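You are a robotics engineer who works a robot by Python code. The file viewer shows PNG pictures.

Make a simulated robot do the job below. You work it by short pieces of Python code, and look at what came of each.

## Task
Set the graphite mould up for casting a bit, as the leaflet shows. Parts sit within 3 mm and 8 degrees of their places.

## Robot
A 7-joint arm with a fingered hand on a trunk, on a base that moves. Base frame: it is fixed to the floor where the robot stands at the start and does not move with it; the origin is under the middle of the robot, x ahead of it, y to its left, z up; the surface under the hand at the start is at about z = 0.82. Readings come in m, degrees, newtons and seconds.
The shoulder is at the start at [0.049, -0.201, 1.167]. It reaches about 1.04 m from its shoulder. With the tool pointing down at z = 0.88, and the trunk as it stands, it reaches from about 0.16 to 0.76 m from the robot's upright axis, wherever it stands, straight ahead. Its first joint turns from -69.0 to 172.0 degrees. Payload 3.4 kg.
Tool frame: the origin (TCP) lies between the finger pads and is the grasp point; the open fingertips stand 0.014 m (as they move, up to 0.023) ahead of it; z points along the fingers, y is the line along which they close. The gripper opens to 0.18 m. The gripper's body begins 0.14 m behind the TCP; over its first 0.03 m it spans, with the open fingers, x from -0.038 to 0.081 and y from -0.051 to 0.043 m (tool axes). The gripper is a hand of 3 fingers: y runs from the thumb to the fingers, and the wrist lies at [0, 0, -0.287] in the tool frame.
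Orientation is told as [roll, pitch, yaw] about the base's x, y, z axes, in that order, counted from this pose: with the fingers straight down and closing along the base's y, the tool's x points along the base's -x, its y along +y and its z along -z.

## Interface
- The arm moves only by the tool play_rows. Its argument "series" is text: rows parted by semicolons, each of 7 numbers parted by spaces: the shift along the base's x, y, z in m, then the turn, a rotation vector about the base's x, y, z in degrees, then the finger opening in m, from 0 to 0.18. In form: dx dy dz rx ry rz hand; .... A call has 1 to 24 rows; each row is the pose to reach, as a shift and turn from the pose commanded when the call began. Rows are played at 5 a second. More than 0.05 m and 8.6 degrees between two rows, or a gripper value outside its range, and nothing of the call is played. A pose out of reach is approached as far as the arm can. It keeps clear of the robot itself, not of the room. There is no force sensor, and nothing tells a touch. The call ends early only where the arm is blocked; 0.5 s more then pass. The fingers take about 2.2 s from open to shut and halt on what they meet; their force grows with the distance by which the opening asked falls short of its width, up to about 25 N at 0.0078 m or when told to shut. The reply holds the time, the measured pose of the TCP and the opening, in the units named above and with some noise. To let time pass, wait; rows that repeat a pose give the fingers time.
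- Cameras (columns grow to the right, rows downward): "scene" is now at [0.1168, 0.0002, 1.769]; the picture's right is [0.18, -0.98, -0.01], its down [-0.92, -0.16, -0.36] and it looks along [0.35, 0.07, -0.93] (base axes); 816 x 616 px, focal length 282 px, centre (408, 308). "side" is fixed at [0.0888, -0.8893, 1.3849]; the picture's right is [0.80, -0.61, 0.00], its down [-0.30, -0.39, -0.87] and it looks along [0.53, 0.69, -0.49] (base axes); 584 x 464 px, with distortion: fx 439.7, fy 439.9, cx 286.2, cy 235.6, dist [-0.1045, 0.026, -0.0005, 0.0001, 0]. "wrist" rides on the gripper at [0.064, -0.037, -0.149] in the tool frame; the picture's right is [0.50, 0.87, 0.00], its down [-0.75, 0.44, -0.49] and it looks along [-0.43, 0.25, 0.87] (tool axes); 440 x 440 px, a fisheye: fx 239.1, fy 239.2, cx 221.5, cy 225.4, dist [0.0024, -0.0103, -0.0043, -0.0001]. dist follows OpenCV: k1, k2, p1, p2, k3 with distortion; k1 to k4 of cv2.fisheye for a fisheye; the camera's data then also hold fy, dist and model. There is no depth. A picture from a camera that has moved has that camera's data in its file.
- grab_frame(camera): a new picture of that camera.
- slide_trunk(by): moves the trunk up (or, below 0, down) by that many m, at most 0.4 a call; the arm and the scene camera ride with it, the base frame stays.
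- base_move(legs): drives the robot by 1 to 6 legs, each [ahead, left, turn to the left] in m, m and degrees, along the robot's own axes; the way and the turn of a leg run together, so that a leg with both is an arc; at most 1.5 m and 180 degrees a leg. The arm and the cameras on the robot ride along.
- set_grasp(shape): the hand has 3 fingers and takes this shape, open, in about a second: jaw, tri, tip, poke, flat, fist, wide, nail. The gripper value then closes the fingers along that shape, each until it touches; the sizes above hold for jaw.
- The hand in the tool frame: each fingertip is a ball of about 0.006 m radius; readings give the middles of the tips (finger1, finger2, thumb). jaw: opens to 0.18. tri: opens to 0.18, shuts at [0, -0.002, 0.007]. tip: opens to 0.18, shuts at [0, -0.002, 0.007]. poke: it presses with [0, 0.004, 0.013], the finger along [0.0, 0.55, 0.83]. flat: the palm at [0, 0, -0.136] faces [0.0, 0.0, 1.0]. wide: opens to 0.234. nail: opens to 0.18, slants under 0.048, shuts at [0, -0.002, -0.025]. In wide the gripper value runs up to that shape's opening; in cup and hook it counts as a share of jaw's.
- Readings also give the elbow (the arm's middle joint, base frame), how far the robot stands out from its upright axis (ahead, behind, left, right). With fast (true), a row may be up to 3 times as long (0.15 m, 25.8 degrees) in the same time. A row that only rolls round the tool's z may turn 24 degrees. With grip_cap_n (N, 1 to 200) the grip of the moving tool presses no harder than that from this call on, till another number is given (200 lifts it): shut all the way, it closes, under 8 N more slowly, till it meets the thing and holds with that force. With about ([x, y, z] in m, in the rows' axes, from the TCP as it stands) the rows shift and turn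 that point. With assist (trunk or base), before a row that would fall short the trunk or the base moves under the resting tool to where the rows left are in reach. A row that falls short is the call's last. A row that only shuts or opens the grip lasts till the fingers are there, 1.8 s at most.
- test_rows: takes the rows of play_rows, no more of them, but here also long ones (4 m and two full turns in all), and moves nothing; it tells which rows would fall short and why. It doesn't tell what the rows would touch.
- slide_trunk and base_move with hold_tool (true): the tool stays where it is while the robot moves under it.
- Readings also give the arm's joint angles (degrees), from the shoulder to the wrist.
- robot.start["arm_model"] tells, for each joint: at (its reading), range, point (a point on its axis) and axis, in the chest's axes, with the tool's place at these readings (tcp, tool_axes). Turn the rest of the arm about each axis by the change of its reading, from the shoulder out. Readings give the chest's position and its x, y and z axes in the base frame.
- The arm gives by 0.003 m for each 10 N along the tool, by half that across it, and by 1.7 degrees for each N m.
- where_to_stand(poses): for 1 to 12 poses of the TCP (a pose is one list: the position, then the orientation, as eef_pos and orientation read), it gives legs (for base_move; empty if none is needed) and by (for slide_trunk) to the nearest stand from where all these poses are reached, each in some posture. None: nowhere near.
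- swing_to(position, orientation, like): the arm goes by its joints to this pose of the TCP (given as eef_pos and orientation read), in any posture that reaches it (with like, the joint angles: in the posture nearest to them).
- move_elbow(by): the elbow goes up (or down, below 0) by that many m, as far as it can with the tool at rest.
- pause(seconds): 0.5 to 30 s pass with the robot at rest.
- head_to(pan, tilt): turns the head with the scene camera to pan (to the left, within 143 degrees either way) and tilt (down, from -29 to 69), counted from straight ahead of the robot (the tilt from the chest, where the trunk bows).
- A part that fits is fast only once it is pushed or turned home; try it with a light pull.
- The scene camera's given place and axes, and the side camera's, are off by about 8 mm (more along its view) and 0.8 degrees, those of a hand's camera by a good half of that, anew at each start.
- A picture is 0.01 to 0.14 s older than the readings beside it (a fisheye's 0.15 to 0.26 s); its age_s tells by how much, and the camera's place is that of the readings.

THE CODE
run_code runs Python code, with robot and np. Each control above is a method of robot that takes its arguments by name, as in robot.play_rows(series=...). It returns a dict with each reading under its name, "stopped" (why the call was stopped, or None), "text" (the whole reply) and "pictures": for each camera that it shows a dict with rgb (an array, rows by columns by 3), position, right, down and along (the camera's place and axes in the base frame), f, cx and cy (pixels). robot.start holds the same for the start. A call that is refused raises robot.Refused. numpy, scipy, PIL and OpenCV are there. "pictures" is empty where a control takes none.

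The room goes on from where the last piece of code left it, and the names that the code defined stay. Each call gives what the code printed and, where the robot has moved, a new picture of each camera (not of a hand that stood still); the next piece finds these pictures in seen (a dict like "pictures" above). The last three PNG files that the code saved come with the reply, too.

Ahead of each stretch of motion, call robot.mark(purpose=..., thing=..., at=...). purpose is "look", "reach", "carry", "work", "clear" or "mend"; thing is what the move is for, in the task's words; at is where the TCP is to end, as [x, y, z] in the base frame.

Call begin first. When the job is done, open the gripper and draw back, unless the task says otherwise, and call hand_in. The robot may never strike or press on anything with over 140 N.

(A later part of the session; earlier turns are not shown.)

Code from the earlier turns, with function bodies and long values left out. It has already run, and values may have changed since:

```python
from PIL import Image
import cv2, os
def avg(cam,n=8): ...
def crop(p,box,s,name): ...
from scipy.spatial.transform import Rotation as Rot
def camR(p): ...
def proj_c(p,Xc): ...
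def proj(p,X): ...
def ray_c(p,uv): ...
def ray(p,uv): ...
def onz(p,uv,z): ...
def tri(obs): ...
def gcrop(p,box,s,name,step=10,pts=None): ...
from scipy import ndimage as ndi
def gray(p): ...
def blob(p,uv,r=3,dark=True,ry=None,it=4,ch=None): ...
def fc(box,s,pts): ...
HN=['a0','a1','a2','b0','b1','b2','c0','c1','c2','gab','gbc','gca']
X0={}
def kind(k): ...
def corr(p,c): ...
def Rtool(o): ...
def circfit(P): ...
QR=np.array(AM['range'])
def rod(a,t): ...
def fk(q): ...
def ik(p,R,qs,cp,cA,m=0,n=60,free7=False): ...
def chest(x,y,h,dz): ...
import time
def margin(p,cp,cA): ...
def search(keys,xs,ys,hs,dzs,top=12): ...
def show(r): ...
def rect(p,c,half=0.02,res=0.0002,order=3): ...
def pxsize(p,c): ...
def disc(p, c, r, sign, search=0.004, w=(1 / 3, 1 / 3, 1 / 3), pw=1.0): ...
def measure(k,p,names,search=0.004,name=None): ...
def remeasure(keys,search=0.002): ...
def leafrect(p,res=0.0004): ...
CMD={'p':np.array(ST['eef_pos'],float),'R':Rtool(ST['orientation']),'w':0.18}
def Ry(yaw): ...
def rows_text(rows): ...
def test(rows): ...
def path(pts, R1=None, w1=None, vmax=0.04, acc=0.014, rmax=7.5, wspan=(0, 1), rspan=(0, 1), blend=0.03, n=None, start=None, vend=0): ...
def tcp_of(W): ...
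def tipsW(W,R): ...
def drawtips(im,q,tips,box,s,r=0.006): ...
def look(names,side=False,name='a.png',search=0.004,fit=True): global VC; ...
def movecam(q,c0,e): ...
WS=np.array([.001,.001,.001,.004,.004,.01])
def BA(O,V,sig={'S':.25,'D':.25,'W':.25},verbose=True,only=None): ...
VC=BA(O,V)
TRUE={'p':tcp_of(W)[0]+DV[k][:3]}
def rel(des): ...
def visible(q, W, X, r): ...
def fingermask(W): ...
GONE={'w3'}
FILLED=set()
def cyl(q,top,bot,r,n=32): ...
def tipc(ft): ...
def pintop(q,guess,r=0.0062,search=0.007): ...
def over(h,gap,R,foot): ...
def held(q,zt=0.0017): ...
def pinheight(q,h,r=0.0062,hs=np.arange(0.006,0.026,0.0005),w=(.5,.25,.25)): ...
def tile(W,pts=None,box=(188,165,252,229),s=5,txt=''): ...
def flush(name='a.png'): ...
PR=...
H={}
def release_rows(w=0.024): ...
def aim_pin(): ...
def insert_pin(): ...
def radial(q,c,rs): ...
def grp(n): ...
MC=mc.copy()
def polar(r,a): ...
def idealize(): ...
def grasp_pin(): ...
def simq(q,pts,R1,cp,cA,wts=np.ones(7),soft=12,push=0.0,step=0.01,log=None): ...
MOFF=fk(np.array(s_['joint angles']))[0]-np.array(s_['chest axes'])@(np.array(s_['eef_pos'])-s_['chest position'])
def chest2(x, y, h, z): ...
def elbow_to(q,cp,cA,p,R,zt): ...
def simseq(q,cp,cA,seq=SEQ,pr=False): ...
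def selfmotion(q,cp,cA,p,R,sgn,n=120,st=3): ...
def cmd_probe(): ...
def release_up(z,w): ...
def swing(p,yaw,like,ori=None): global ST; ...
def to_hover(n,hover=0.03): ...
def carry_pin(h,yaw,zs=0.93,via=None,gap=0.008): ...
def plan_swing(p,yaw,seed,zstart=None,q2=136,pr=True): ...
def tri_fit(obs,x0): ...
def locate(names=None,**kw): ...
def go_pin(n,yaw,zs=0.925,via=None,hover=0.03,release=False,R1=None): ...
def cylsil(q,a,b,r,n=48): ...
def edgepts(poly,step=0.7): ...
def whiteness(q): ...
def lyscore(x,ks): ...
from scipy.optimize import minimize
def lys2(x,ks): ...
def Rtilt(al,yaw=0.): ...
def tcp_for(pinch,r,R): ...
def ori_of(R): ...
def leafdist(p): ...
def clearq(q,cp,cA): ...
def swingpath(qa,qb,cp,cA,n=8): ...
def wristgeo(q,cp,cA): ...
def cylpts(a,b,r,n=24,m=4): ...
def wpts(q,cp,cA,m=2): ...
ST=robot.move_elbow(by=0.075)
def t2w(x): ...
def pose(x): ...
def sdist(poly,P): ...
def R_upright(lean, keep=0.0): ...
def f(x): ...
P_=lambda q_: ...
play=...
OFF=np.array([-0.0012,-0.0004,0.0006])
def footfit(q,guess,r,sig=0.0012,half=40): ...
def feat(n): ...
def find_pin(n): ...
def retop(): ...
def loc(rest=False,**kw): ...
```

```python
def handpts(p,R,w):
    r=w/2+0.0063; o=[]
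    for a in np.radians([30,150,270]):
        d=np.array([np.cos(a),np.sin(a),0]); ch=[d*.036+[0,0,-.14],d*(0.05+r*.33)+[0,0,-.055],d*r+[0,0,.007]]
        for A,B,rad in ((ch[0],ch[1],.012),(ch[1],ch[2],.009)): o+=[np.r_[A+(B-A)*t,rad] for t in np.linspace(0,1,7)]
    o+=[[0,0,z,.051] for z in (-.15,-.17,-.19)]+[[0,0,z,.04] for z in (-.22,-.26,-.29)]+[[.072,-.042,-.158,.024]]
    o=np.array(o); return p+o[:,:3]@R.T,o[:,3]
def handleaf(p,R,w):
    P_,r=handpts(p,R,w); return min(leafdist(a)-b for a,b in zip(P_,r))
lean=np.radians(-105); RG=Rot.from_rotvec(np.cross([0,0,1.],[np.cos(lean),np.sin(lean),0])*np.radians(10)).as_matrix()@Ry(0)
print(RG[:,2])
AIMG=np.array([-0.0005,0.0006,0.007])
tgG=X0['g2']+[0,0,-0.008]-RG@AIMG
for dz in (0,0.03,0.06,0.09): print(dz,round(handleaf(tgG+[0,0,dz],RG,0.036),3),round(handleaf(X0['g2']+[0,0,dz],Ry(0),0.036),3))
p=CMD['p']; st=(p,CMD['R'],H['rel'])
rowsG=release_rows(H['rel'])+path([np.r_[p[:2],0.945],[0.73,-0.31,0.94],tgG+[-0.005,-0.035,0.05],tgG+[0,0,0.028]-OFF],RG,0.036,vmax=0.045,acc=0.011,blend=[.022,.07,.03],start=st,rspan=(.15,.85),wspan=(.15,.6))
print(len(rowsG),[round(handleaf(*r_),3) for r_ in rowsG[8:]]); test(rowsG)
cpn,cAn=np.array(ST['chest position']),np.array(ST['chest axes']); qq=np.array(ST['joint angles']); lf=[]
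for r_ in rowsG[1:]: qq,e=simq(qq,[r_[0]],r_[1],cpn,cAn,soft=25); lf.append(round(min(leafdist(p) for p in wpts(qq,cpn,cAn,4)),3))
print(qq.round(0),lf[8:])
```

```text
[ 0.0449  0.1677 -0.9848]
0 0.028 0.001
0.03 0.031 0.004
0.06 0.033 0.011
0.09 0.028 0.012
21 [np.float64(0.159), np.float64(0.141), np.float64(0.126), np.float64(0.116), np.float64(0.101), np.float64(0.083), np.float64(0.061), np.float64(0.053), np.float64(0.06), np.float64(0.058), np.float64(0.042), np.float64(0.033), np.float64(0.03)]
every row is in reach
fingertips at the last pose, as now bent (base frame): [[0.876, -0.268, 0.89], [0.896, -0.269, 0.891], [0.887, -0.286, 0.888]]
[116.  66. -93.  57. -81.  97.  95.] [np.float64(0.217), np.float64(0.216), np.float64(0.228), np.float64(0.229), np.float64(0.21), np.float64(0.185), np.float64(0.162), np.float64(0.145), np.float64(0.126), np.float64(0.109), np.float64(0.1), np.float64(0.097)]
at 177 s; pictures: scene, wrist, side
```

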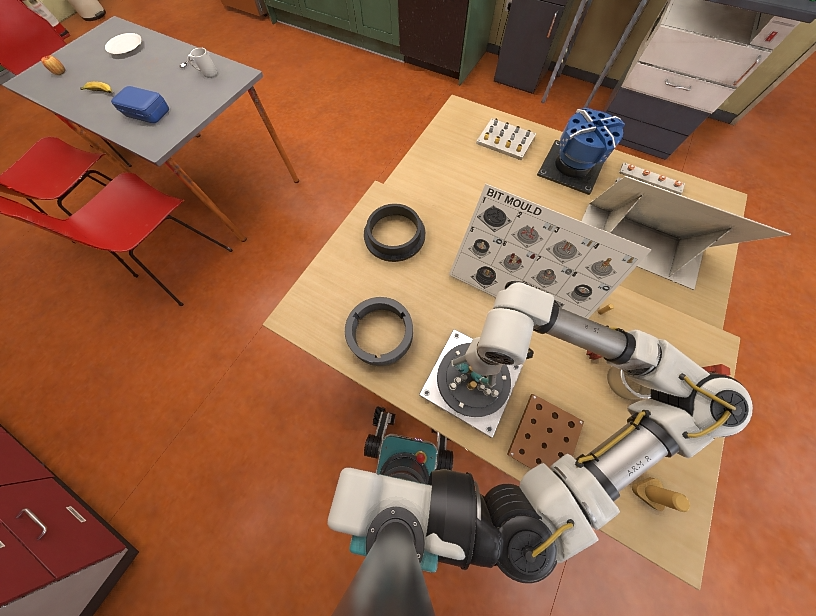

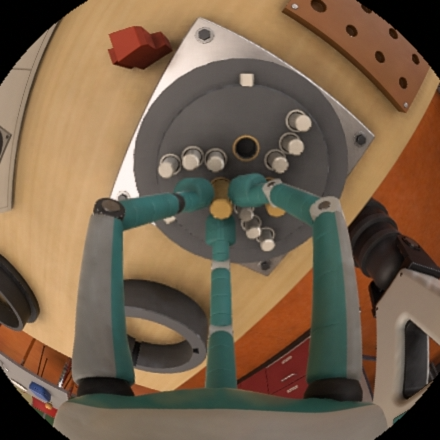

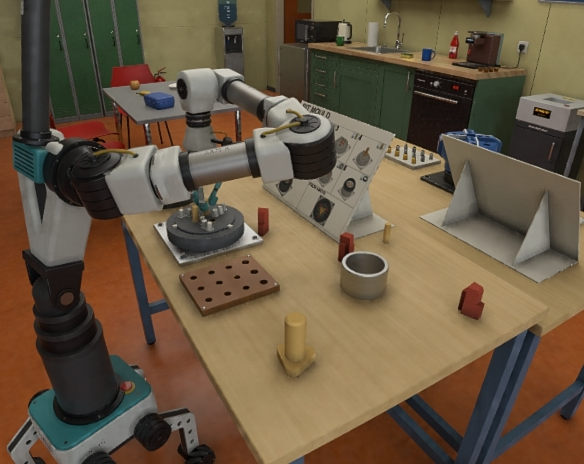

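```python
robot.mark(purpose='reach',thing='gold pin',at=tgG.tolist())
play(rowsG); FILLED.add('gab')
try:
    find_pin('g2'); c=H['pin']; P=PR['g']
    des=c+[0,0,-0.008]-TRUE['R']@AIMG; tg=rel(des); p=CMD['p']; R=CMD['R']
    rows=path([np.r_[tg[:2],p[2]-0.012],tg],None,0.027,vmax=0.012,acc=0.007,blend=0.01)
    play(rows+[(tg,R,0.0)]); GONE.add('g2')
    k,W,q=loc(rest=True,keep=False)
    dlt=TRUE['p']-des; print(dlt*1000)
    cc=c+np.r_[dlt[:2],0]+(TRUE['pp']-TRUE['p'])
    top,sc=disc(q,cc,P['r'],1,0.007,P['w'],.5); print('top moved',(top-cc)*1000,sc)
    H['top']=TRUE['R'].T@(top-TRUE['pp']); H['foot']=TRUE['R'].T@(cc-[0,0,P['L']]-TRUE['pp']); print(H['top'],H['foot'])
    tile(W,cyl(q,top,cc-[0,0,P['L']],P['r'],16),txt='grip')
finally: flush()
```

```text
t 183.2 pos [0.8872, -0.2754, 0.8964] ori [9.8, -2.6, -0.1] w 0.0351 q [109.1, 66.0, -82.4, 57.9, -85.6, 99.2, 95.1] base [0.1478, 0.0962, 12.1] stopped None
   err mm [ 0.   0.7 -0.2] deg [ 0.13 -0.02  0.12]
W72 n 0 med res None bad [] tcp [ 0.8867 -0.2757  0.8962] -cmd [-0.5  0.4 -0.4] -read [-0.5 -0.3 -0.2] rot [ 0.08 -0.15  0.05]
 pin g2 off map [ 0.2 -1.   0. ] score 0.11
t 185.8 pos [0.8852, -0.2789, 0.8691] ori [9.8, -2.6, -0.1] w 0.0141 q [106.2, 67.0, -82.5, 59.1, -85.1, 96.3, 95.0] base [0.1477, 0.0962, 12.1] stopped None
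   err mm [-1.5 -1.1  0.1] deg [ 0.13 -0.02  0.12]
W73 n 0 med res None bad [] tcp [ 0.8857 -0.2783  0.8695] -cmd [-1.  -0.4  0.6] -read [0.5 0.6 0.4] rot [ 0.15 -0.1   0.11]
[-0.4662 -0.7723  0.2575]
top moved [ 2.2 -0.2  0. ] 5.529426574707031
[-0.0031  0.0017 -0.0006] [ 0.0015 -0.0068  0.0496]
at 186 s; pictures: scene, wrist, side, a.png
```

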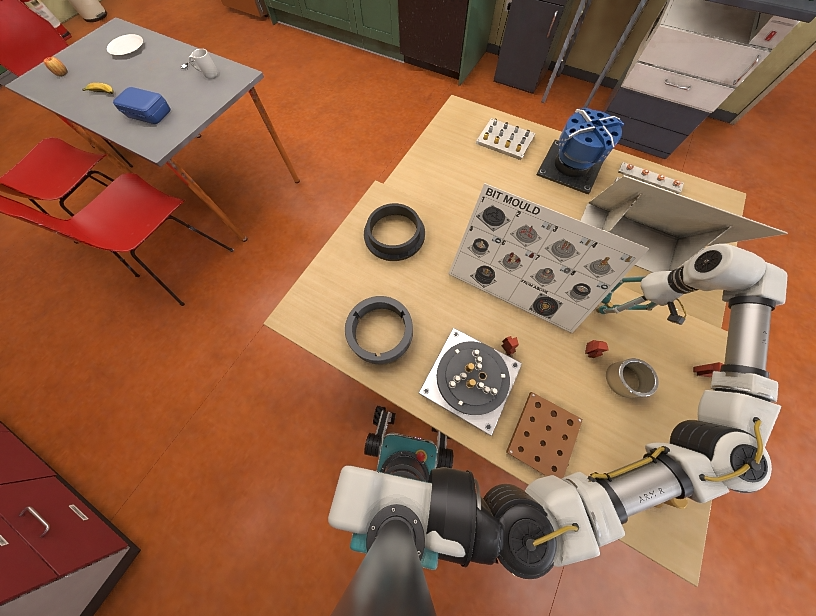

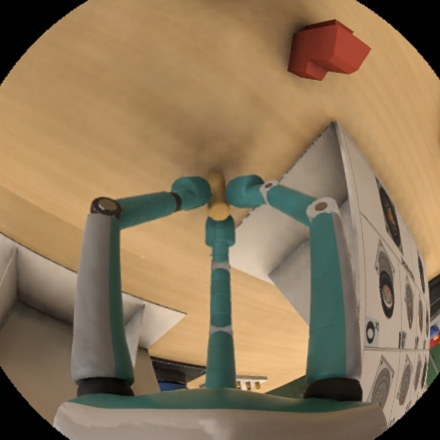

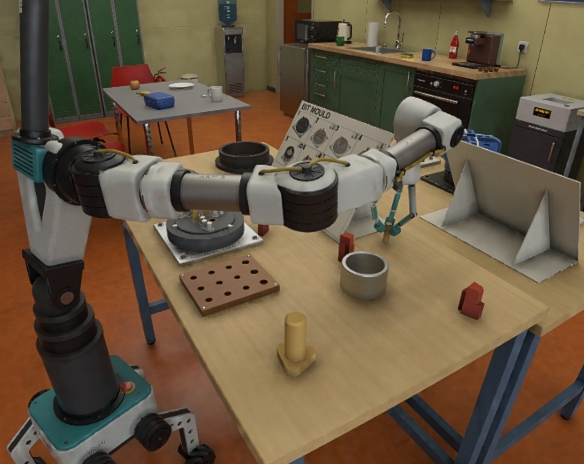

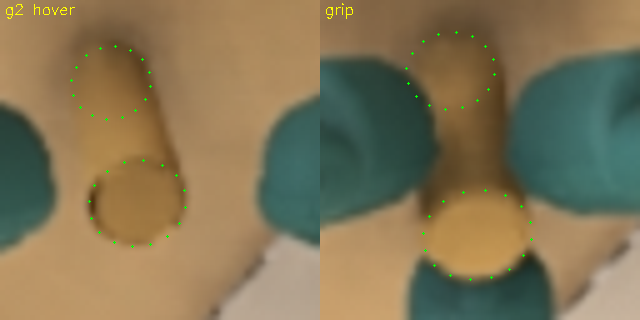

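```python
H['foot']=np.array([0.0030,-0.0040,0.0496]); H['top']=np.array([-0.0026,0.0016,-0.0006]); H['hole']='gca'; H['rel']=0.027; H['zt']=-0.0006
def R_vert(d,yaw):
    d=d/np.linalg.norm(d); w=Ry(yaw)@d; ax=np.cross(w,[0,0,-1.]); return Rot.from_rotvec(ax/np.linalg.norm(ax)*np.arccos(-w[2])).as_matrix()@Ry(yaw)
R1=R_vert(H['foot']-H['top'],23); print(R1[:,2])
tg=over('gca',0.009,R1,H['foot'])-OFF; p=CMD['p']
rows=path([p+[0,-0.004,0.035],[0.85,-0.325,0.95],[0.73,-0.31,0.957],np.r_[tg[:2],0.96],tg],R1,None,vmax=0.04,acc=0.010,blend=[.02,.04,.06,.022],rspan=(.35,.8))
print(len(rows),min(handleaf(r_[0],r_[1],0.016) for r_ in rows),[(r_[0]+r_[1]@H['foot']).round(3).tolist() for r_ in rows[3:9]])
assert robot.test_rows(series=rows_text(rows[:24]))['text'].startswith('every') and min(handleaf(r_[0],r_[1],0.016) for r_ in rows)>0.02
robot.mark(purpose='carry',thing='gold pin',at=over('gca',-0.0115,R1,H['foot']).tolist())
play(rows)
k,W,q=loc(skip=('gca',)); P=PR['g']
top,sc=disc(q,t2w(H['top']),P['r'],1,0.005,P['w'],.5); f_,st=footfit(q,t2w(H['foot']),P['r']+.0002,sig=0.002); f_,st=footfit(q,f_,P['r']+.0002,sig=0.002)
print('top-foot',(top-f_)*1000,'foot-hole',(f_-X0['gca'])*1000,'moved',(f_-t2w(H['foot']))*1000,(top-t2w(H['top']))*1000,sc,st)
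D=avg('side',4)
a=gcrop(W,(188,155,252,229),8,None,pts=np.r_[cyl(q,top,f_,P['r'],24),cyl(q,X0['gca'],X0['gca']-[0,0,1e-5],.009,24)]); b=gcrop(D,(190,190,230,227),16,None,pts=cyl(VC['D0'],top,f_,P['r'],12)); Image.fromarray(np.hstack([a,b])).save('a.png')
```

```text
[ 0.0584  0.1445 -0.9878]
20 0.030269308758517043 [[0.862, -0.305, 0.884], [0.828, -0.316, 0.9], [0.789, -0.313, 0.904], [0.751, -0.302, 0.906], [0.718, -0.279, 0.907], [0.695, -0.247, 0.908]]
t 190.3 pos [0.5423, 0.0084, 0.9288] ori [6.4, -6.3, 22.5] w 0.0138 q [109.1, 64.9, -69.4, 134.6, -71.6, 98.1, 152.0] base [0.1478, 0.0961, 12.1] stopped None
   err mm [-0.8  0.4  0.8] deg [ 0.02  0.04 -0.14]
W74 n 4 med res 0.07 bad [] tcp [0.5397 0.0076 0.9308] -cmd [-3.4 -0.4  2.8] -read [-2.6 -0.8  2. ] rot [-0.04  0.19 -0.27]
top-foot [-2.3609 -0.0308 50.8206] foot-hole [ 0.9313 -0.0849 11.1871] moved [ 3.3282 -0.0352  0.    ] [ 0.8 -0.1  0. ] 6.226818084716797 4.5167388916015625
at 190 s; pictures: scene, wrist, side, a.png
```

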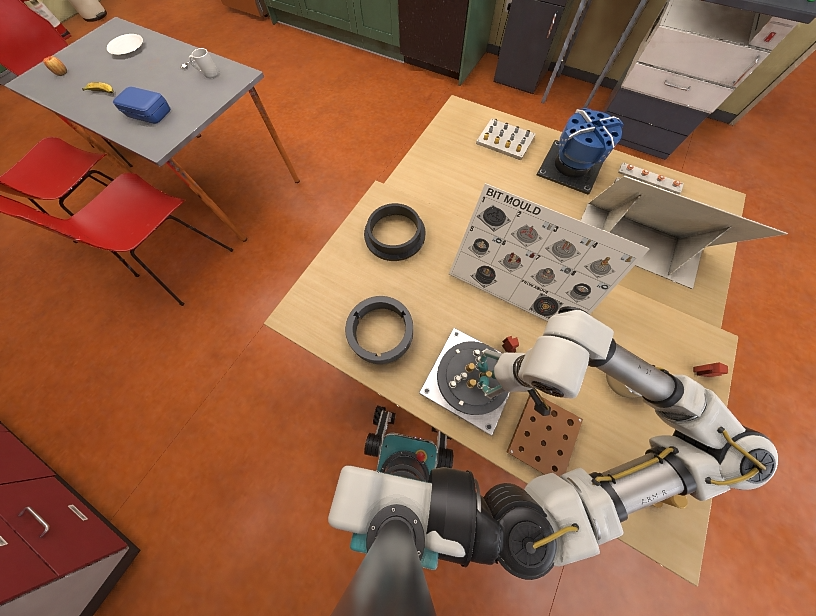

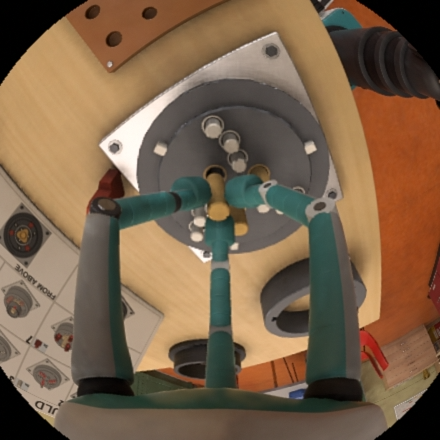

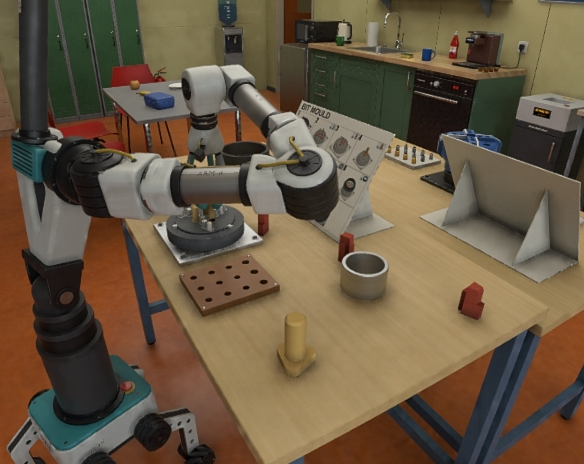

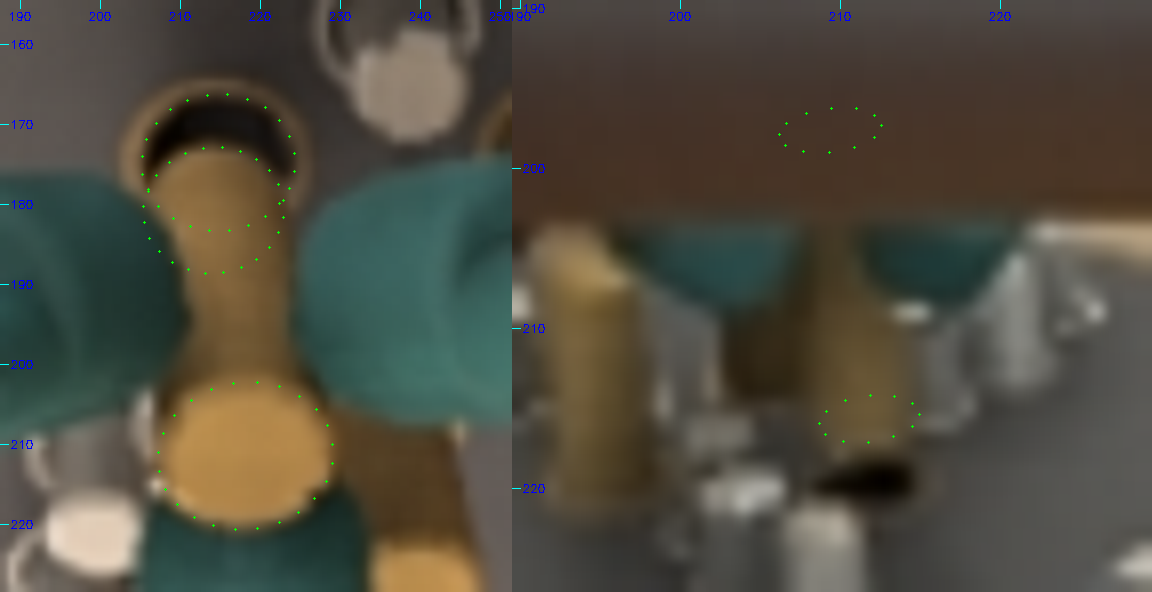

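```python
H['foot']=TRUE['R'].T@(f_-TRUE['pp']); H['top']=TRUE['R'].T@(top-TRUE['pp'])
dR=Rot.from_rotvec([0,np.radians(2.0),0]).as_matrix(); Rn=dR@CMD['R']; Rt=dR@TRUE['R']; print(Rt@(H['top']-H['foot']))
tg=rel(over('gca',-0.0115,Rt,H['foot'])); z0=CMD['p'][2]; print((tg-CMD['p'])*1000)
play([(np.r_[tg[:2],z0+(tg[2]-z0)*f],Rn,0.0) for f in (.08,.28,.52,.76,.94,1)])
k,W,q=loc(keep=False,skip=('gca',)); top2,sc=disc(q,t2w(H['top']),P['r'],1,0.005,P['w'],.5); print((top2-t2w(H['top']))*1000,(top2-X0['gca'])*1000)
tile(W,cyl(q,top2,X0['gca'],P['r'],16),box=(188,160,252,224),txt='in'); flush()
# core: rectified views for its place and turn
ims=[np.clip(rect(VC[k_],np.array([0.443,-0.461,z]),0.06,0.0003),0,255).astype(np.uint8) for k_,z in (('W35',0.838),('W34',0.838),('W42',0.838))]
Image.fromarray(np.hstack(ims)).save('b.png')
```

```text
[-0.0006 -0.      0.0509]
[  0.8087   0.0849 -20.4291]
t 191.7 pos [0.5436, 0.0078, 0.908] ori [7.2, -4.7, 22.4] w 0.0139 q [106.3, 65.6, -70.6, 134.6, -73.4, 96.6, 150.7] base [0.1477, 0.0962, 12.1] stopped None
   err mm [-0.3 -0.3  0.4] deg [ 0.14 -0.18 -0.17]
W75 n 4 med res 0.35 bad [] tcp [0.5417 0.0076 0.9093] -cmd [-2.2 -0.5  1.7] -read [-1.9 -0.2  1.3] rot [-0.03  0.01 -0.36]
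[-0.45 -0.45  0.  ] [ 0.1822 -0.5527 40.3926]
at 192 s; pictures: scene, wrist, side, a.png, b.png
```

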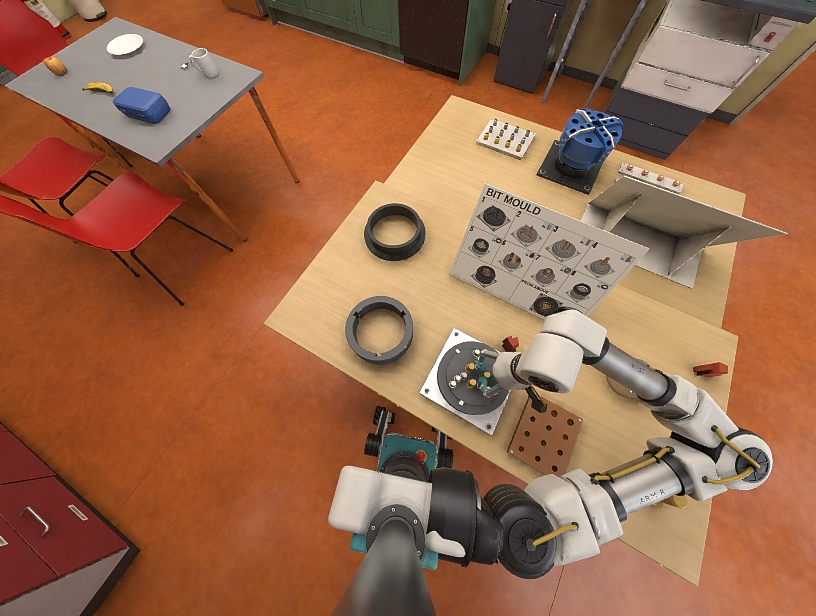

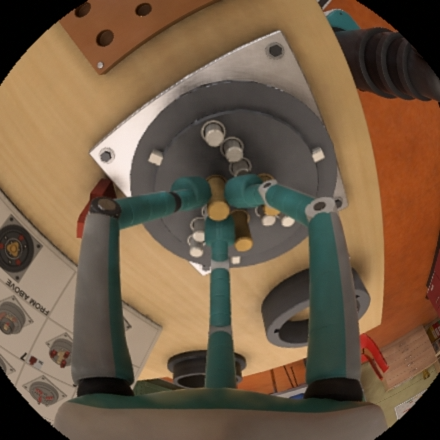

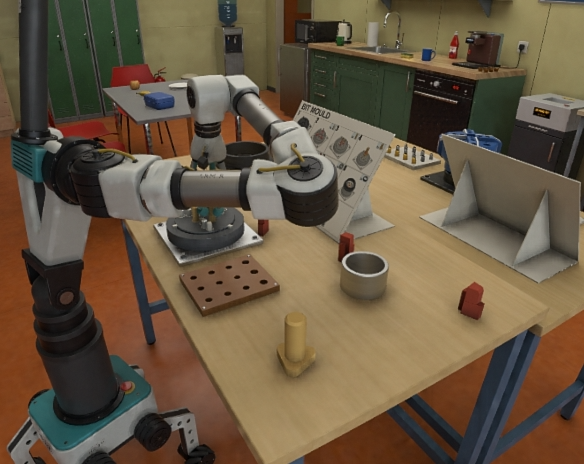

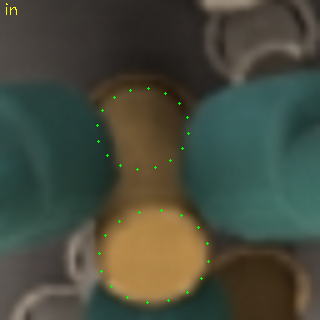

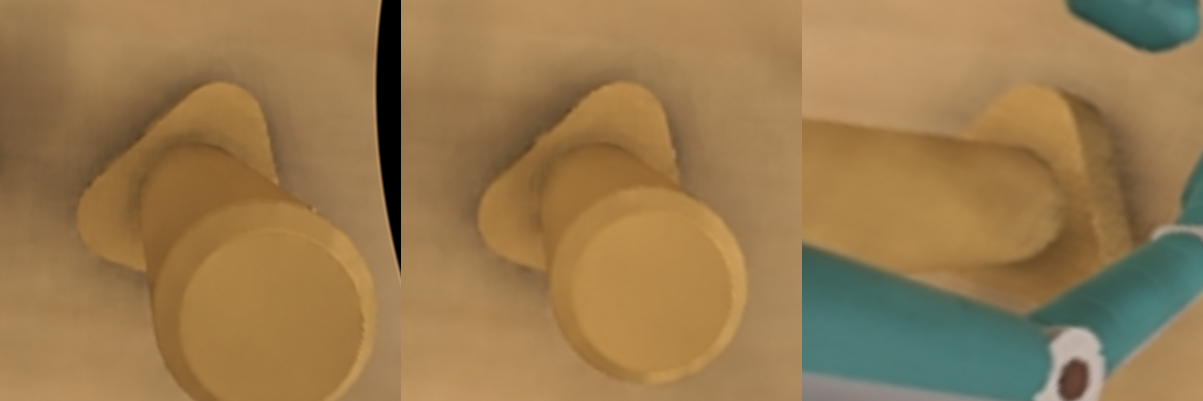

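```python
def grad_score(q,Pw,Nw,d=0.0007,mask=None):
    a=proj(q,Pw-Nw*d); b=proj(q,Pw+Nw*d); g=q['f32']
    ok=(np.hypot(a[:,0]-220,a[:,1]-222)<240)&(a.min(1)>2)&(a[:,0]<g.shape[1]-3)&(a[:,1]<g.shape[0]-3) if q.get('model')=='fisheye' else np.ones(len(a),bool)
    if mask is not None: ok&=mask
    s=0
    for ch in range(3): s=s+(ndi.map_coordinates(g[:,:,ch],[a[:,1],a[:,0]],order=1)-ndi.map_coordinates(g[:,:,ch],[b[:,1],b[:,0]],order=1))**2
    return (np.sqrt(np.sqrt(s))*ok).sum()
def circ(c,r,n=48):
    th=np.linspace(0,2*np.pi,n,endpoint=False); N=np.c_[np.cos(th),np.sin(th),0*th]; return np.array(c)+r*N,N
def rtri(c,ang,R_=0.024,r=0.012,n=14):
    P_=[];N=[]
    for i in range(3):
        a=ang+i*2*np.pi/3; cc=np.array(c)+R_*np.array([np.cos(a),np.sin(a),0]); th=a+np.linspace(-np.pi/3,np.pi/3,n); nn_=np.c_[np.cos(th),np.sin(th),0*th]
        P_.append(cc+r*nn_);N.append(nn_); a2=a+2*np.pi/3; c2=np.array(c)+R_*np.array([np.cos(a2),np.sin(a2),0]); t=np.linspace(0,1,n+2)[1:-1,None]
        P_.append(cc+(c2-cc)*t+r*nn_[-1]); N.append(np.tile(nn_[-1],(n,1)))
    return np.vstack(P_),np.vstack(N)
def nm(f,x0,steps,**kw):
    x0=np.array(x0,float); s=minimize(f,x0,method='Nelder-Mead',options=dict(initial_simplex=x0+np.r_[np.zeros((1,len(x0))),np.diag(steps)],xatol=2e-5,fatol=1e-3,maxfev=3000)); return s.x,s.fun
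def notfinger(q,Pw):
    m=q.setdefault('fm',None)
    if m is None: m=q['fm']=fingermask(q)
    uv=np.clip(np.round(proj(q,Pw)).astype(int),0,439); return ~m[uv[:,1],uv[:,0]]
ks=['W34','W35','W31','W38','W39','W29']
def ftop(x): 
    P_,N=circ(x[:3],x[3]); return -sum(grad_score(VC[k_],P_,N,mask=notfinger(VC[k_],P_)) for k_ in ks)
for z in (0.912,0.916): print(nm(ftop,[0.443,-0.461,z,0.015],[.001,.001,.001,.001]),nm(ftop,[0.443,-0.461,z-.003,0.018],[.001,.001,.001,.001]))
def fbase(x):
    P_,N=rtri(x[:3],x[3],0.024,x[4]); s=0
    for k_ in ks:
        qq=VC[k_]; hull=cylsil(qq,np.r_[x[:2],0.913],x[:3],0.0195,16); uv=proj(qq,P_); m=np.array([cv2.pointPolygonTest(hull,(float(a),float(b)),False)<0 for a,b in uv])
        s+=grad_score(qq,P_,N,mask=m&notfinger(qq,P_))
    return -s
for z in (0.834,0.84): xb,fv=nm(fbase,[0.443,-0.461,z,np.radians(-16),0.012],[.001,.001,.002,.05,.001]); print(xb,np.degrees(xb[3]),fv)
ims=[]
for k_ in ('W34','W38','W42'):
    uv=proj(VC[k_],np.r_[rtri(xb[:3],xb[3],.024,xb[4])[0][::2],rtri(np.r_[xb[:2],.82],xb[3],.024,xb[4])[0][::4],circ(np.r_[xb[:2],0.915],.015,24)[0]]); c_=np.clip(((uv.min(0)+uv.max(0))/2).astype(int),75,365)
    ims.append(gcrop(VC[k_],(c_[0]-75,c_[1]-75,c_[0]+75,c_[1]+75),3,None,step=0,pts=uv))
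Image.fromarray(np.hstack(ims)).save('a.png')
```

```text
(array([ 0.4418, -0.4613,  0.9172,  0.0149]), np.float64(-879.789794921875)) (array([ 0.4417, -0.4601,  0.9141,  0.0179]), np.float64(-1247.251220703125))
(array([ 0.4418, -0.4613,  0.918 ,  0.0149]), np.float64(-889.9259033203125)) (array([ 0.4417, -0.4601,  0.914 ,  0.0179]), np.float64(-1247.2548828125))
[ 0.4421 -0.4605  0.8337 -0.3132  0.0135] -17.946530479179177 -1888.3228759765625
[ 0.4421 -0.4606  0.8336 -0.3117  0.0135] -17.85748009297003 -1893.1134033203125
at 192 s; pictures: a.png
```

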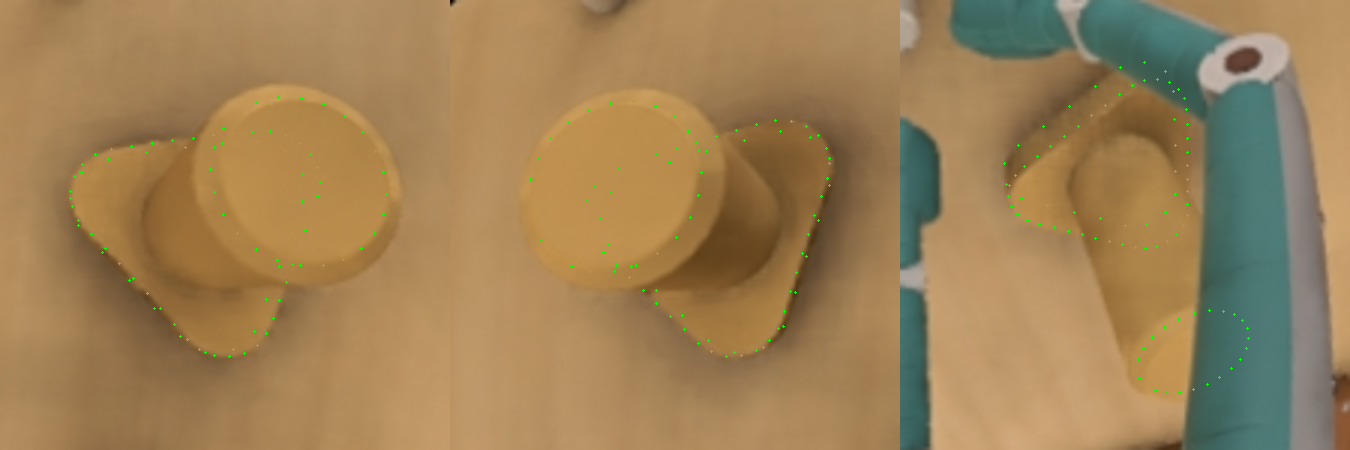

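```python
def chest2(x,y,h,z):
    f=min((1.1684-z)/(1.1684-1.0491),3); f=max(f,-0.57); off=0.0338+f*(0.0860-0.0338); pitch=5.6+f*(15.45-5.6)
    Rz=Rot.from_euler('z',h,degrees=True).as_matrix(); Rm=Rz@Rot.from_euler('y',pitch,degrees=True).as_matrix()@Rot.from_euler('x',0.33,degrees=True).as_matrix()
    return np.array([x,y,0])+Rz@[off,-0.004,0]+[0,0,z],Rm.T
def simway(q,cp,cA,way,pr=False):
    mm=99;ez=9;we=0
    for n,p,y in way:
        lg=[]; q,e=simq(q,[p],Ry(y),cp,cA,soft=25,step=0.03,log=lg)
        m=min(min((a-QR[:,0])[:6].min(),(QR[:,1]-a)[:6].min()) for a,b in lg); mm=min(mm,m); ez=min(ez,min(b[2] for a,b in lg)); we=max(we,e)
        if pr: print('  ',n,q.round(0),lg[-1][1].round(2),round(m,1),round(e,4))
    return q,(round(float(mm),1),round(float(ez),2),round(float(we),4))
cx,cy=0.442,-0.4605; mx,my=MC[:2]
wayC=[('up',[.5436,.008,.95],23),('coreH',[cx,cy,.96],10),('core',[cx,cy,.909],10),('lift',[cx,cy,.96],10),('mid',[.5,-.1,1.015],70),('over',[mx,my,1.015],81),('set',[mx,my,.988],81),('off',[mx,my,1.05],81)]
qn=np.array(ST['joint angles']); cpn,cAn=np.array(ST['chest position']),np.array(ST['chest axes']); print(cpn)
for z in (1.075,1.12,1.17,1.22):
    cp,cA=chest2(0.1477,0.0962,12.1,z); q_,e=ik(np.array([.5436,.008,.908+z-cpn[2]])+cA.T@MOFF,Ry(23),qn,cp,cA,0); print(z); print(simway(q_,cp,cA,wayC,z in(1.075,1.17))[1])
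```

```text
[0.2193 0.1082 1.0756]
1.075
   up [115.  56. -73. 129. -67. 106. 156.] [ 0.57 -0.33  1.13] 8.8 0.0
   coreH [ 98. 132. -61. 105. -79. 113.  68.] [ 0.11 -0.42  1.11] 0.0 0.0001
   core [101. 134. -70. 109. -82. 108.  68.] [ 0.1  -0.42  1.09] 4.0 0.0
   lift [ 93. 134. -61. 106. -77. 109.  67.] [ 0.1  -0.42  1.13] 6.2 0.0
   mid [ 28. 118.  16. 131. -48.  94.  75.] [ 0.33 -0.41  1.26] 5.1 0.0
   over [  3. 139.  37. 125. -40.  77.  71.] [ 0.41 -0.3   1.36] 8.4 0.0
   set [  1. 139.  36. 128. -43.  73.  73.] [ 0.42 -0.29  1.36] 8.4 0.0
   off [  4. 139.  39. 121. -38.  82.  70.] [ 0.4  -0.3   1.37] 8.3 0.0
(0.0, 1.08, 0.0001)
1.12
(0.2, 1.11, 0.001)
1.17
   up [ 98.  58. -81. 128. -82.  98. 150.] [ 0.53 -0.34  1.19] 13.7 0.0
   coreH [ 98. 129. -78. 109. -87. 104.  72.] [ 0.09 -0.44  1.17] 9.1 0.0
   core [ 99. 131. -86. 110. -90.  97.  72.] [ 0.08 -0.44  1.16] 13.5 0.0
   lift [ 95. 130. -77. 109. -86. 102.  72.] [ 0.09 -0.44  1.18] 13.1 0.0
   mid [ 92.  77. -60. 134. -71. 109.  92.] [ 0.43 -0.42  1.18] 5.5 0.0
   over [ 95.  49. -66. 124. -76. 109.  99.] [ 0.56 -0.3   1.18] 5.4 0.0
   set [ 93.  50. -68. 126. -79. 107.  98.] [ 0.56 -0.3   1.17] 6.2 0.0
   off [103.  49. -70. 122. -71. 109.  98.] [ 0.56 -0.3   1.22] 6.0 0.0
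(5.4, 1.16, 0.0)
1.22
(9.6, 1.22, 0.0)
at 192 s; pictures: none, as the robot has not moved
```

```python
def okpose(p,cp,cA,seeds=(np.array([95,60,-75,120,-80,100,100.]),np.array([10,125,15,120,-55,80,90.]))):
    best=-1
    for s_ in seeds:
        q=s_
        for m in (2,6,10,15):
            q,e=ik(np.array(p)+cA.T@MOFF,Ry(60),q,cp,cA,m,n=25,free7=True)
            if e>1e-3: break
            best=max(best,m)
    return best
def search2(P_,xs,ys,hs,zs,top=8):
    res=[]
    for x in xs:
      for y in ys:
        if x>0.365+0.125*y-0.13: continue
        for h in hs:
          for z in zs:
            cp,cA=chest2(x,y,h,z); ms=[]
            for p in P_:
                ms.append(okpose(p,cp,cA))
                if ms[-1]<0: break
            if min(ms)>0: res.append((min(ms),sum(ms),x,y,h,z,ms))
    res.sort(reverse=True)
    for r in res[:top]: print(r)
    print()
t0=time.time()
G_=[0.56,0.33,0.86];F_=[0.908,0.435,0.86];RC=[0.81,-0.575,0.88];RA=[0.668,-0.04,0.88];M1=[mx,my,0.89];M2=[mx,my,1.07];M3=[mx-.068,my,0.93]
search2([G_,RC,M1,M2,M3,[.56,.33,1.0]],(0.1478,0.19,0.22),(-0.05,0.02,0.0962),(40,52,64),(1.17,1.22))
search2([F_,M1,M2,[.88,.44,1.0]],(0.15,0.2,0.25),(0,0.1,0.2,0.3,0.4),(30,45,60,75),(1.17,1.22))
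print(time.time()-t0)
```

```text
(6, 81, 0.1478, -0.05, 40, 1.22, [15, 15, 15, 15, 6, 15])
(2, 72, 0.19, -0.05, 40, 1.22, [15, 15, 10, 15, 2, 15])
(2, 72, 0.1478, -0.05, 40, 1.17, [15, 15, 10, 15, 2, 15])

(10, 55, 0.15, 0.4, 30, 1.22, [15, 15, 10, 15])
(10, 50, 0.15, 0.4, 30, 1.17, [15, 10, 10, 15])
(6, 51, 0.15, 0.3, 30, 1.17, [15, 6, 15, 15])
(6, 46, 0.15, 0.3, 30, 1.22, [15, 6, 10, 15])
(6, 42, 0.2, 0.4, 30, 1.22, [15, 6, 6, 15])
(2, 34, 0.15, 0.3, 45, 1.22, [15, 2, 2, 15])

6.778364181518555
at 192 s; pictures: none, as the robot has not moved
```

```python
def resync(ori=None):
    R=Rtool(ST['orientation']) if ori is None else ori
    CMD['R']=R; CMD['p']=cmd_probe(); print('cmd',CMD['p'],'read',ST['eef_pos'])
release_up(0.94,0.036)
robot.mark(purpose='clear',thing='gold pin',at=[0.544,0.008,1.08])
ST=robot.slide_trunk(by=0.145); show(ST); print(ST['chest position'],ST['chest axes'])
resync(CMD['R'])
k,W,q=loc(keep=False); D=avg('side',4); S=avg('scene',4)
gcrop(W,(160,110,290,240),7,'a.png')
CORE=np.array([0.442,-0.4605,0.917])
tg=CORE+[0,0,0.028]
rows=path([np.r_[tg[:2],1.0],tg],Ry(10),0.06,vmax=0.045,acc=0.012,blend=0.06,rspan=(0,.8),wspan=(.1,.6)); print(len(rows)); test(rows)
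cpn,cAn=np.array(ST['chest position']),np.array(ST['chest axes']); qn=np.array(ST['joint angles']); print(simway(qn,cpn,cAn,wayC[1:],True)[1])
```

```text
t 196.5 pos [0.5433, 0.0069, 1.0853] ori [7.3, -4.5, 22.4] w 0.0364 q [87.7, 58.2, -57.0, 124.2, -75.7, 106.5, 147.6] base [0.1477, 0.0961, 12.1] stopped None
[0.169, 0.0979, 1.2189] [[0.9766, 0.208, -0.0543], [-0.2081, 0.9781, 0.0046], [0.0541, 0.0068, 0.9985]]
cmd [0.5437 0.008  1.0851] read [0.5433, 0.0069, 1.0853]
W76 n 9 med res 0.09 bad [] tcp [0.5416 0.0075 1.0841] -cmd [-2.1 -0.5 -1. ] -read [-1.7  0.6 -1.2] rot [ 0.12  0.23 -0.15]
17
every row is in reach
fingertips at the last pose, as now bent (base frame): [[0.419, -0.452, 0.938], [0.46, -0.445, 0.938], [0.446, -0.485, 0.938]]
   coreH [ 78. 130. -81. 110. -82.  84.  72.] [ 0.08 -0.44  1.28] 8.9 0.0
   core [ 79. 129. -89. 110. -85.  78.  73.] [ 0.09 -0.44  1.27] 17.2 0.0
   lift [ 78. 130. -81. 110. -82.  84.  72.] [ 0.08 -0.44  1.28] 16.9 0.0
   mid [ 78.  78. -57. 135. -79. 105.  90.] [ 0.41 -0.43  1.21] 8.4 0.0
   over [ 86.  50. -66. 125. -83. 107.  96.] [ 0.55 -0.3   1.2 ] 7.6 0.0
   set [ 83.  51. -68. 126. -87. 105.  96.] [ 0.54 -0.31  1.18] 8.3 0.0
   off [ 93.  50. -69. 123. -78. 108.  96.] [ 0.55 -0.3   1.23] 7.5 0.0
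(7.5, 1.18, 0.0)
at 196 s; pictures: scene, wrist, side, a.png
```

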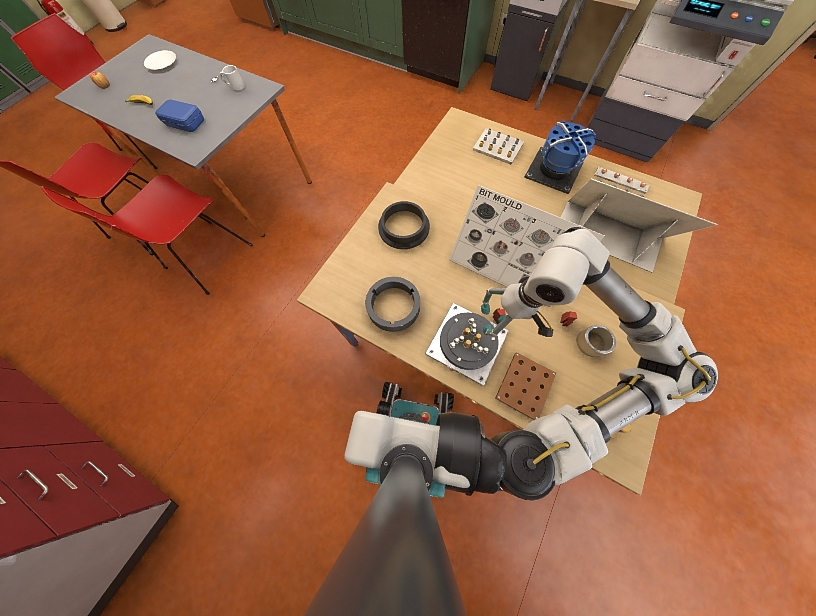

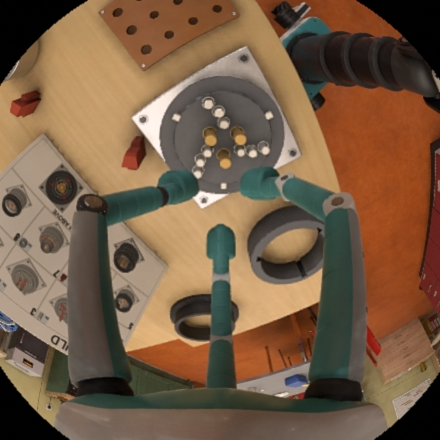

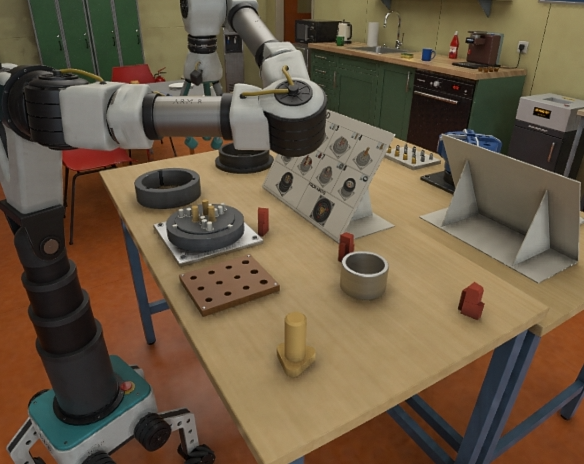

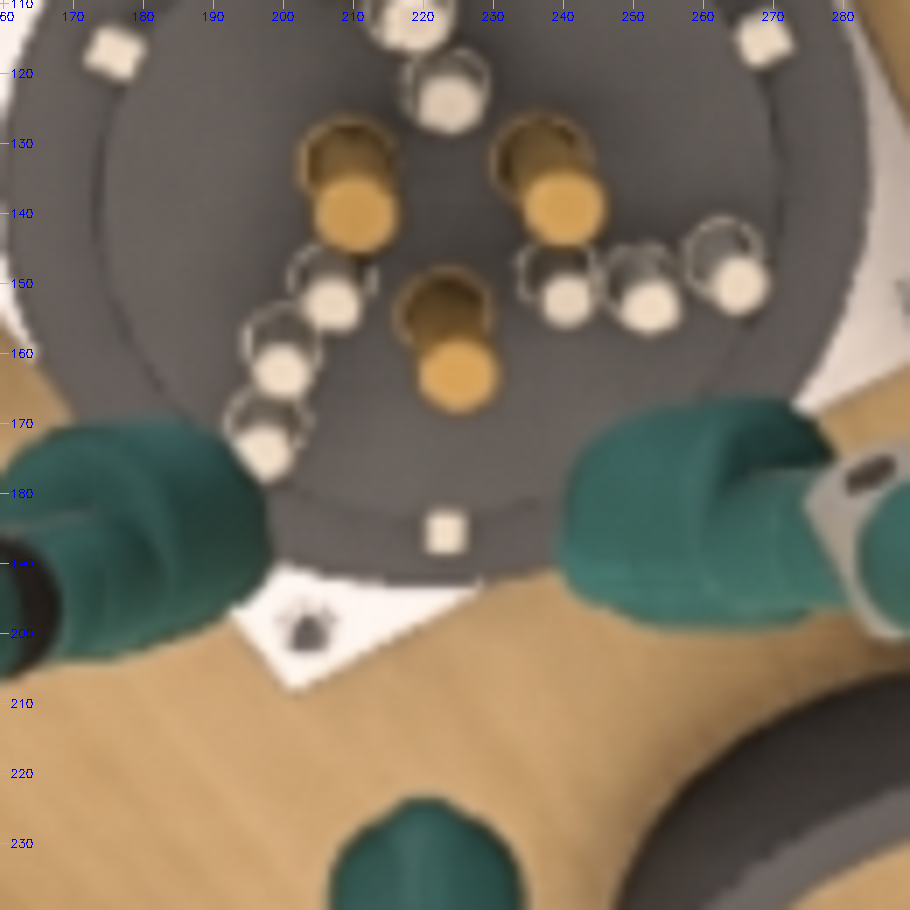

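```python
qD=dict(VC['D0']); qD['f32']=D['f32']; Wk=dict(q)
for h in HN:
    g_=h[0]=='g'; r=0.0074 if g_ else 0.006; z=0.037 if g_ else 0.017
    c,sc=disc(Wk,X0[h]+[0,0,z],r,1,0.004,(1,0,0),.5); print(h,((c-X0[h])[:2]*1000).round(1),end='; ')
gcrop(D,(170,190,240,240),14,'b.png',pts=np.vstack([proj(qD,circ(X0[h]+[0,0,.037 if h[0]=='g' else .017],.0075 if h[0]=='g' else .006,10)[0]) for h in HN]))
robot.mark(purpose='reach',thing='core',at=[0.442,-0.4605,0.909])
play(rows)
k,W,q=loc(keep=False)
def fcore(x,qq,zb=0.8337):
    P_,N=rtri(np.r_[x[:2],zb],x[2],0.024,0.0135); hull=cylsil(qq,np.r_[x[:2],zb+.08],np.r_[x[:2],zb],0.0195,16); uv=proj(qq,P_); m=np.array([cv2.pointPolygonTest(hull,(float(a),float(b)),False)<0 for a,b in uv])
    P2,N2=circ(np.r_[x[:2],zb+.0805],0.0179)
    return -grad_score(qq,P_,N,mask=m&notfinger(qq,P_))-grad_score(qq,P2,N2,mask=notfinger(qq,P2))
xc,fv=nm(lambda x:fcore(x,q),[0.442,-0.4605,np.radians(-17.9)],[.001,.001,.03]); print(xc,np.degrees(xc[2]),fv)
gcrop(W,(165,130,275,240),6,'a.png',pts=proj(q,np.r_[rtri(np.r_[xc[:2],.8337],xc[2],.024,.0135)[0][::2],circ(np.r_[xc[:2],.9142],.0179,24)[0]]))
```

```text
a0 [ 0.3 -0.3]; a1 [ 0.4 -0.3]; a2 [ 0.2 -0.8]; b0 [0.5 0.3]; b1 [ 0.3 -0.5]; b2 [0.2 0.2]; c0 [ 0.2 -0.4]; c1 [-0.2 -0.6]; c2 [0.1 0.3]; gab [ 0.4 -0.7]; gbc [0.2 0.1]; gca [0.3 0.3]; t 200.7 pos [0.4411, -0.4611, 0.9465] ori [0.0, -0.2, 9.9] w 0.0584 q [83.6, 129.2, -84.9, 110.6, -85.6, 85.7, 73.5] base [0.1477, 0.0962, 12.1] stopped None
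   err mm [-0.9 -0.6  1.5] deg [ 0.03 -0.2  -0.1 ]
W77 n 4 med res 0.1 bad [] tcp [ 0.4407 -0.4606  0.9464] -cmd [-1.3 -0.1  1.4] -read [-0.4  0.5 -0.1] rot [ 0.02 -0.22  0.02]
[ 0.4429 -0.46   -0.3051] -17.48080382004431 -547.8397216796875
at 201 s; pictures: scene, wrist, side, b.png, a.png
```

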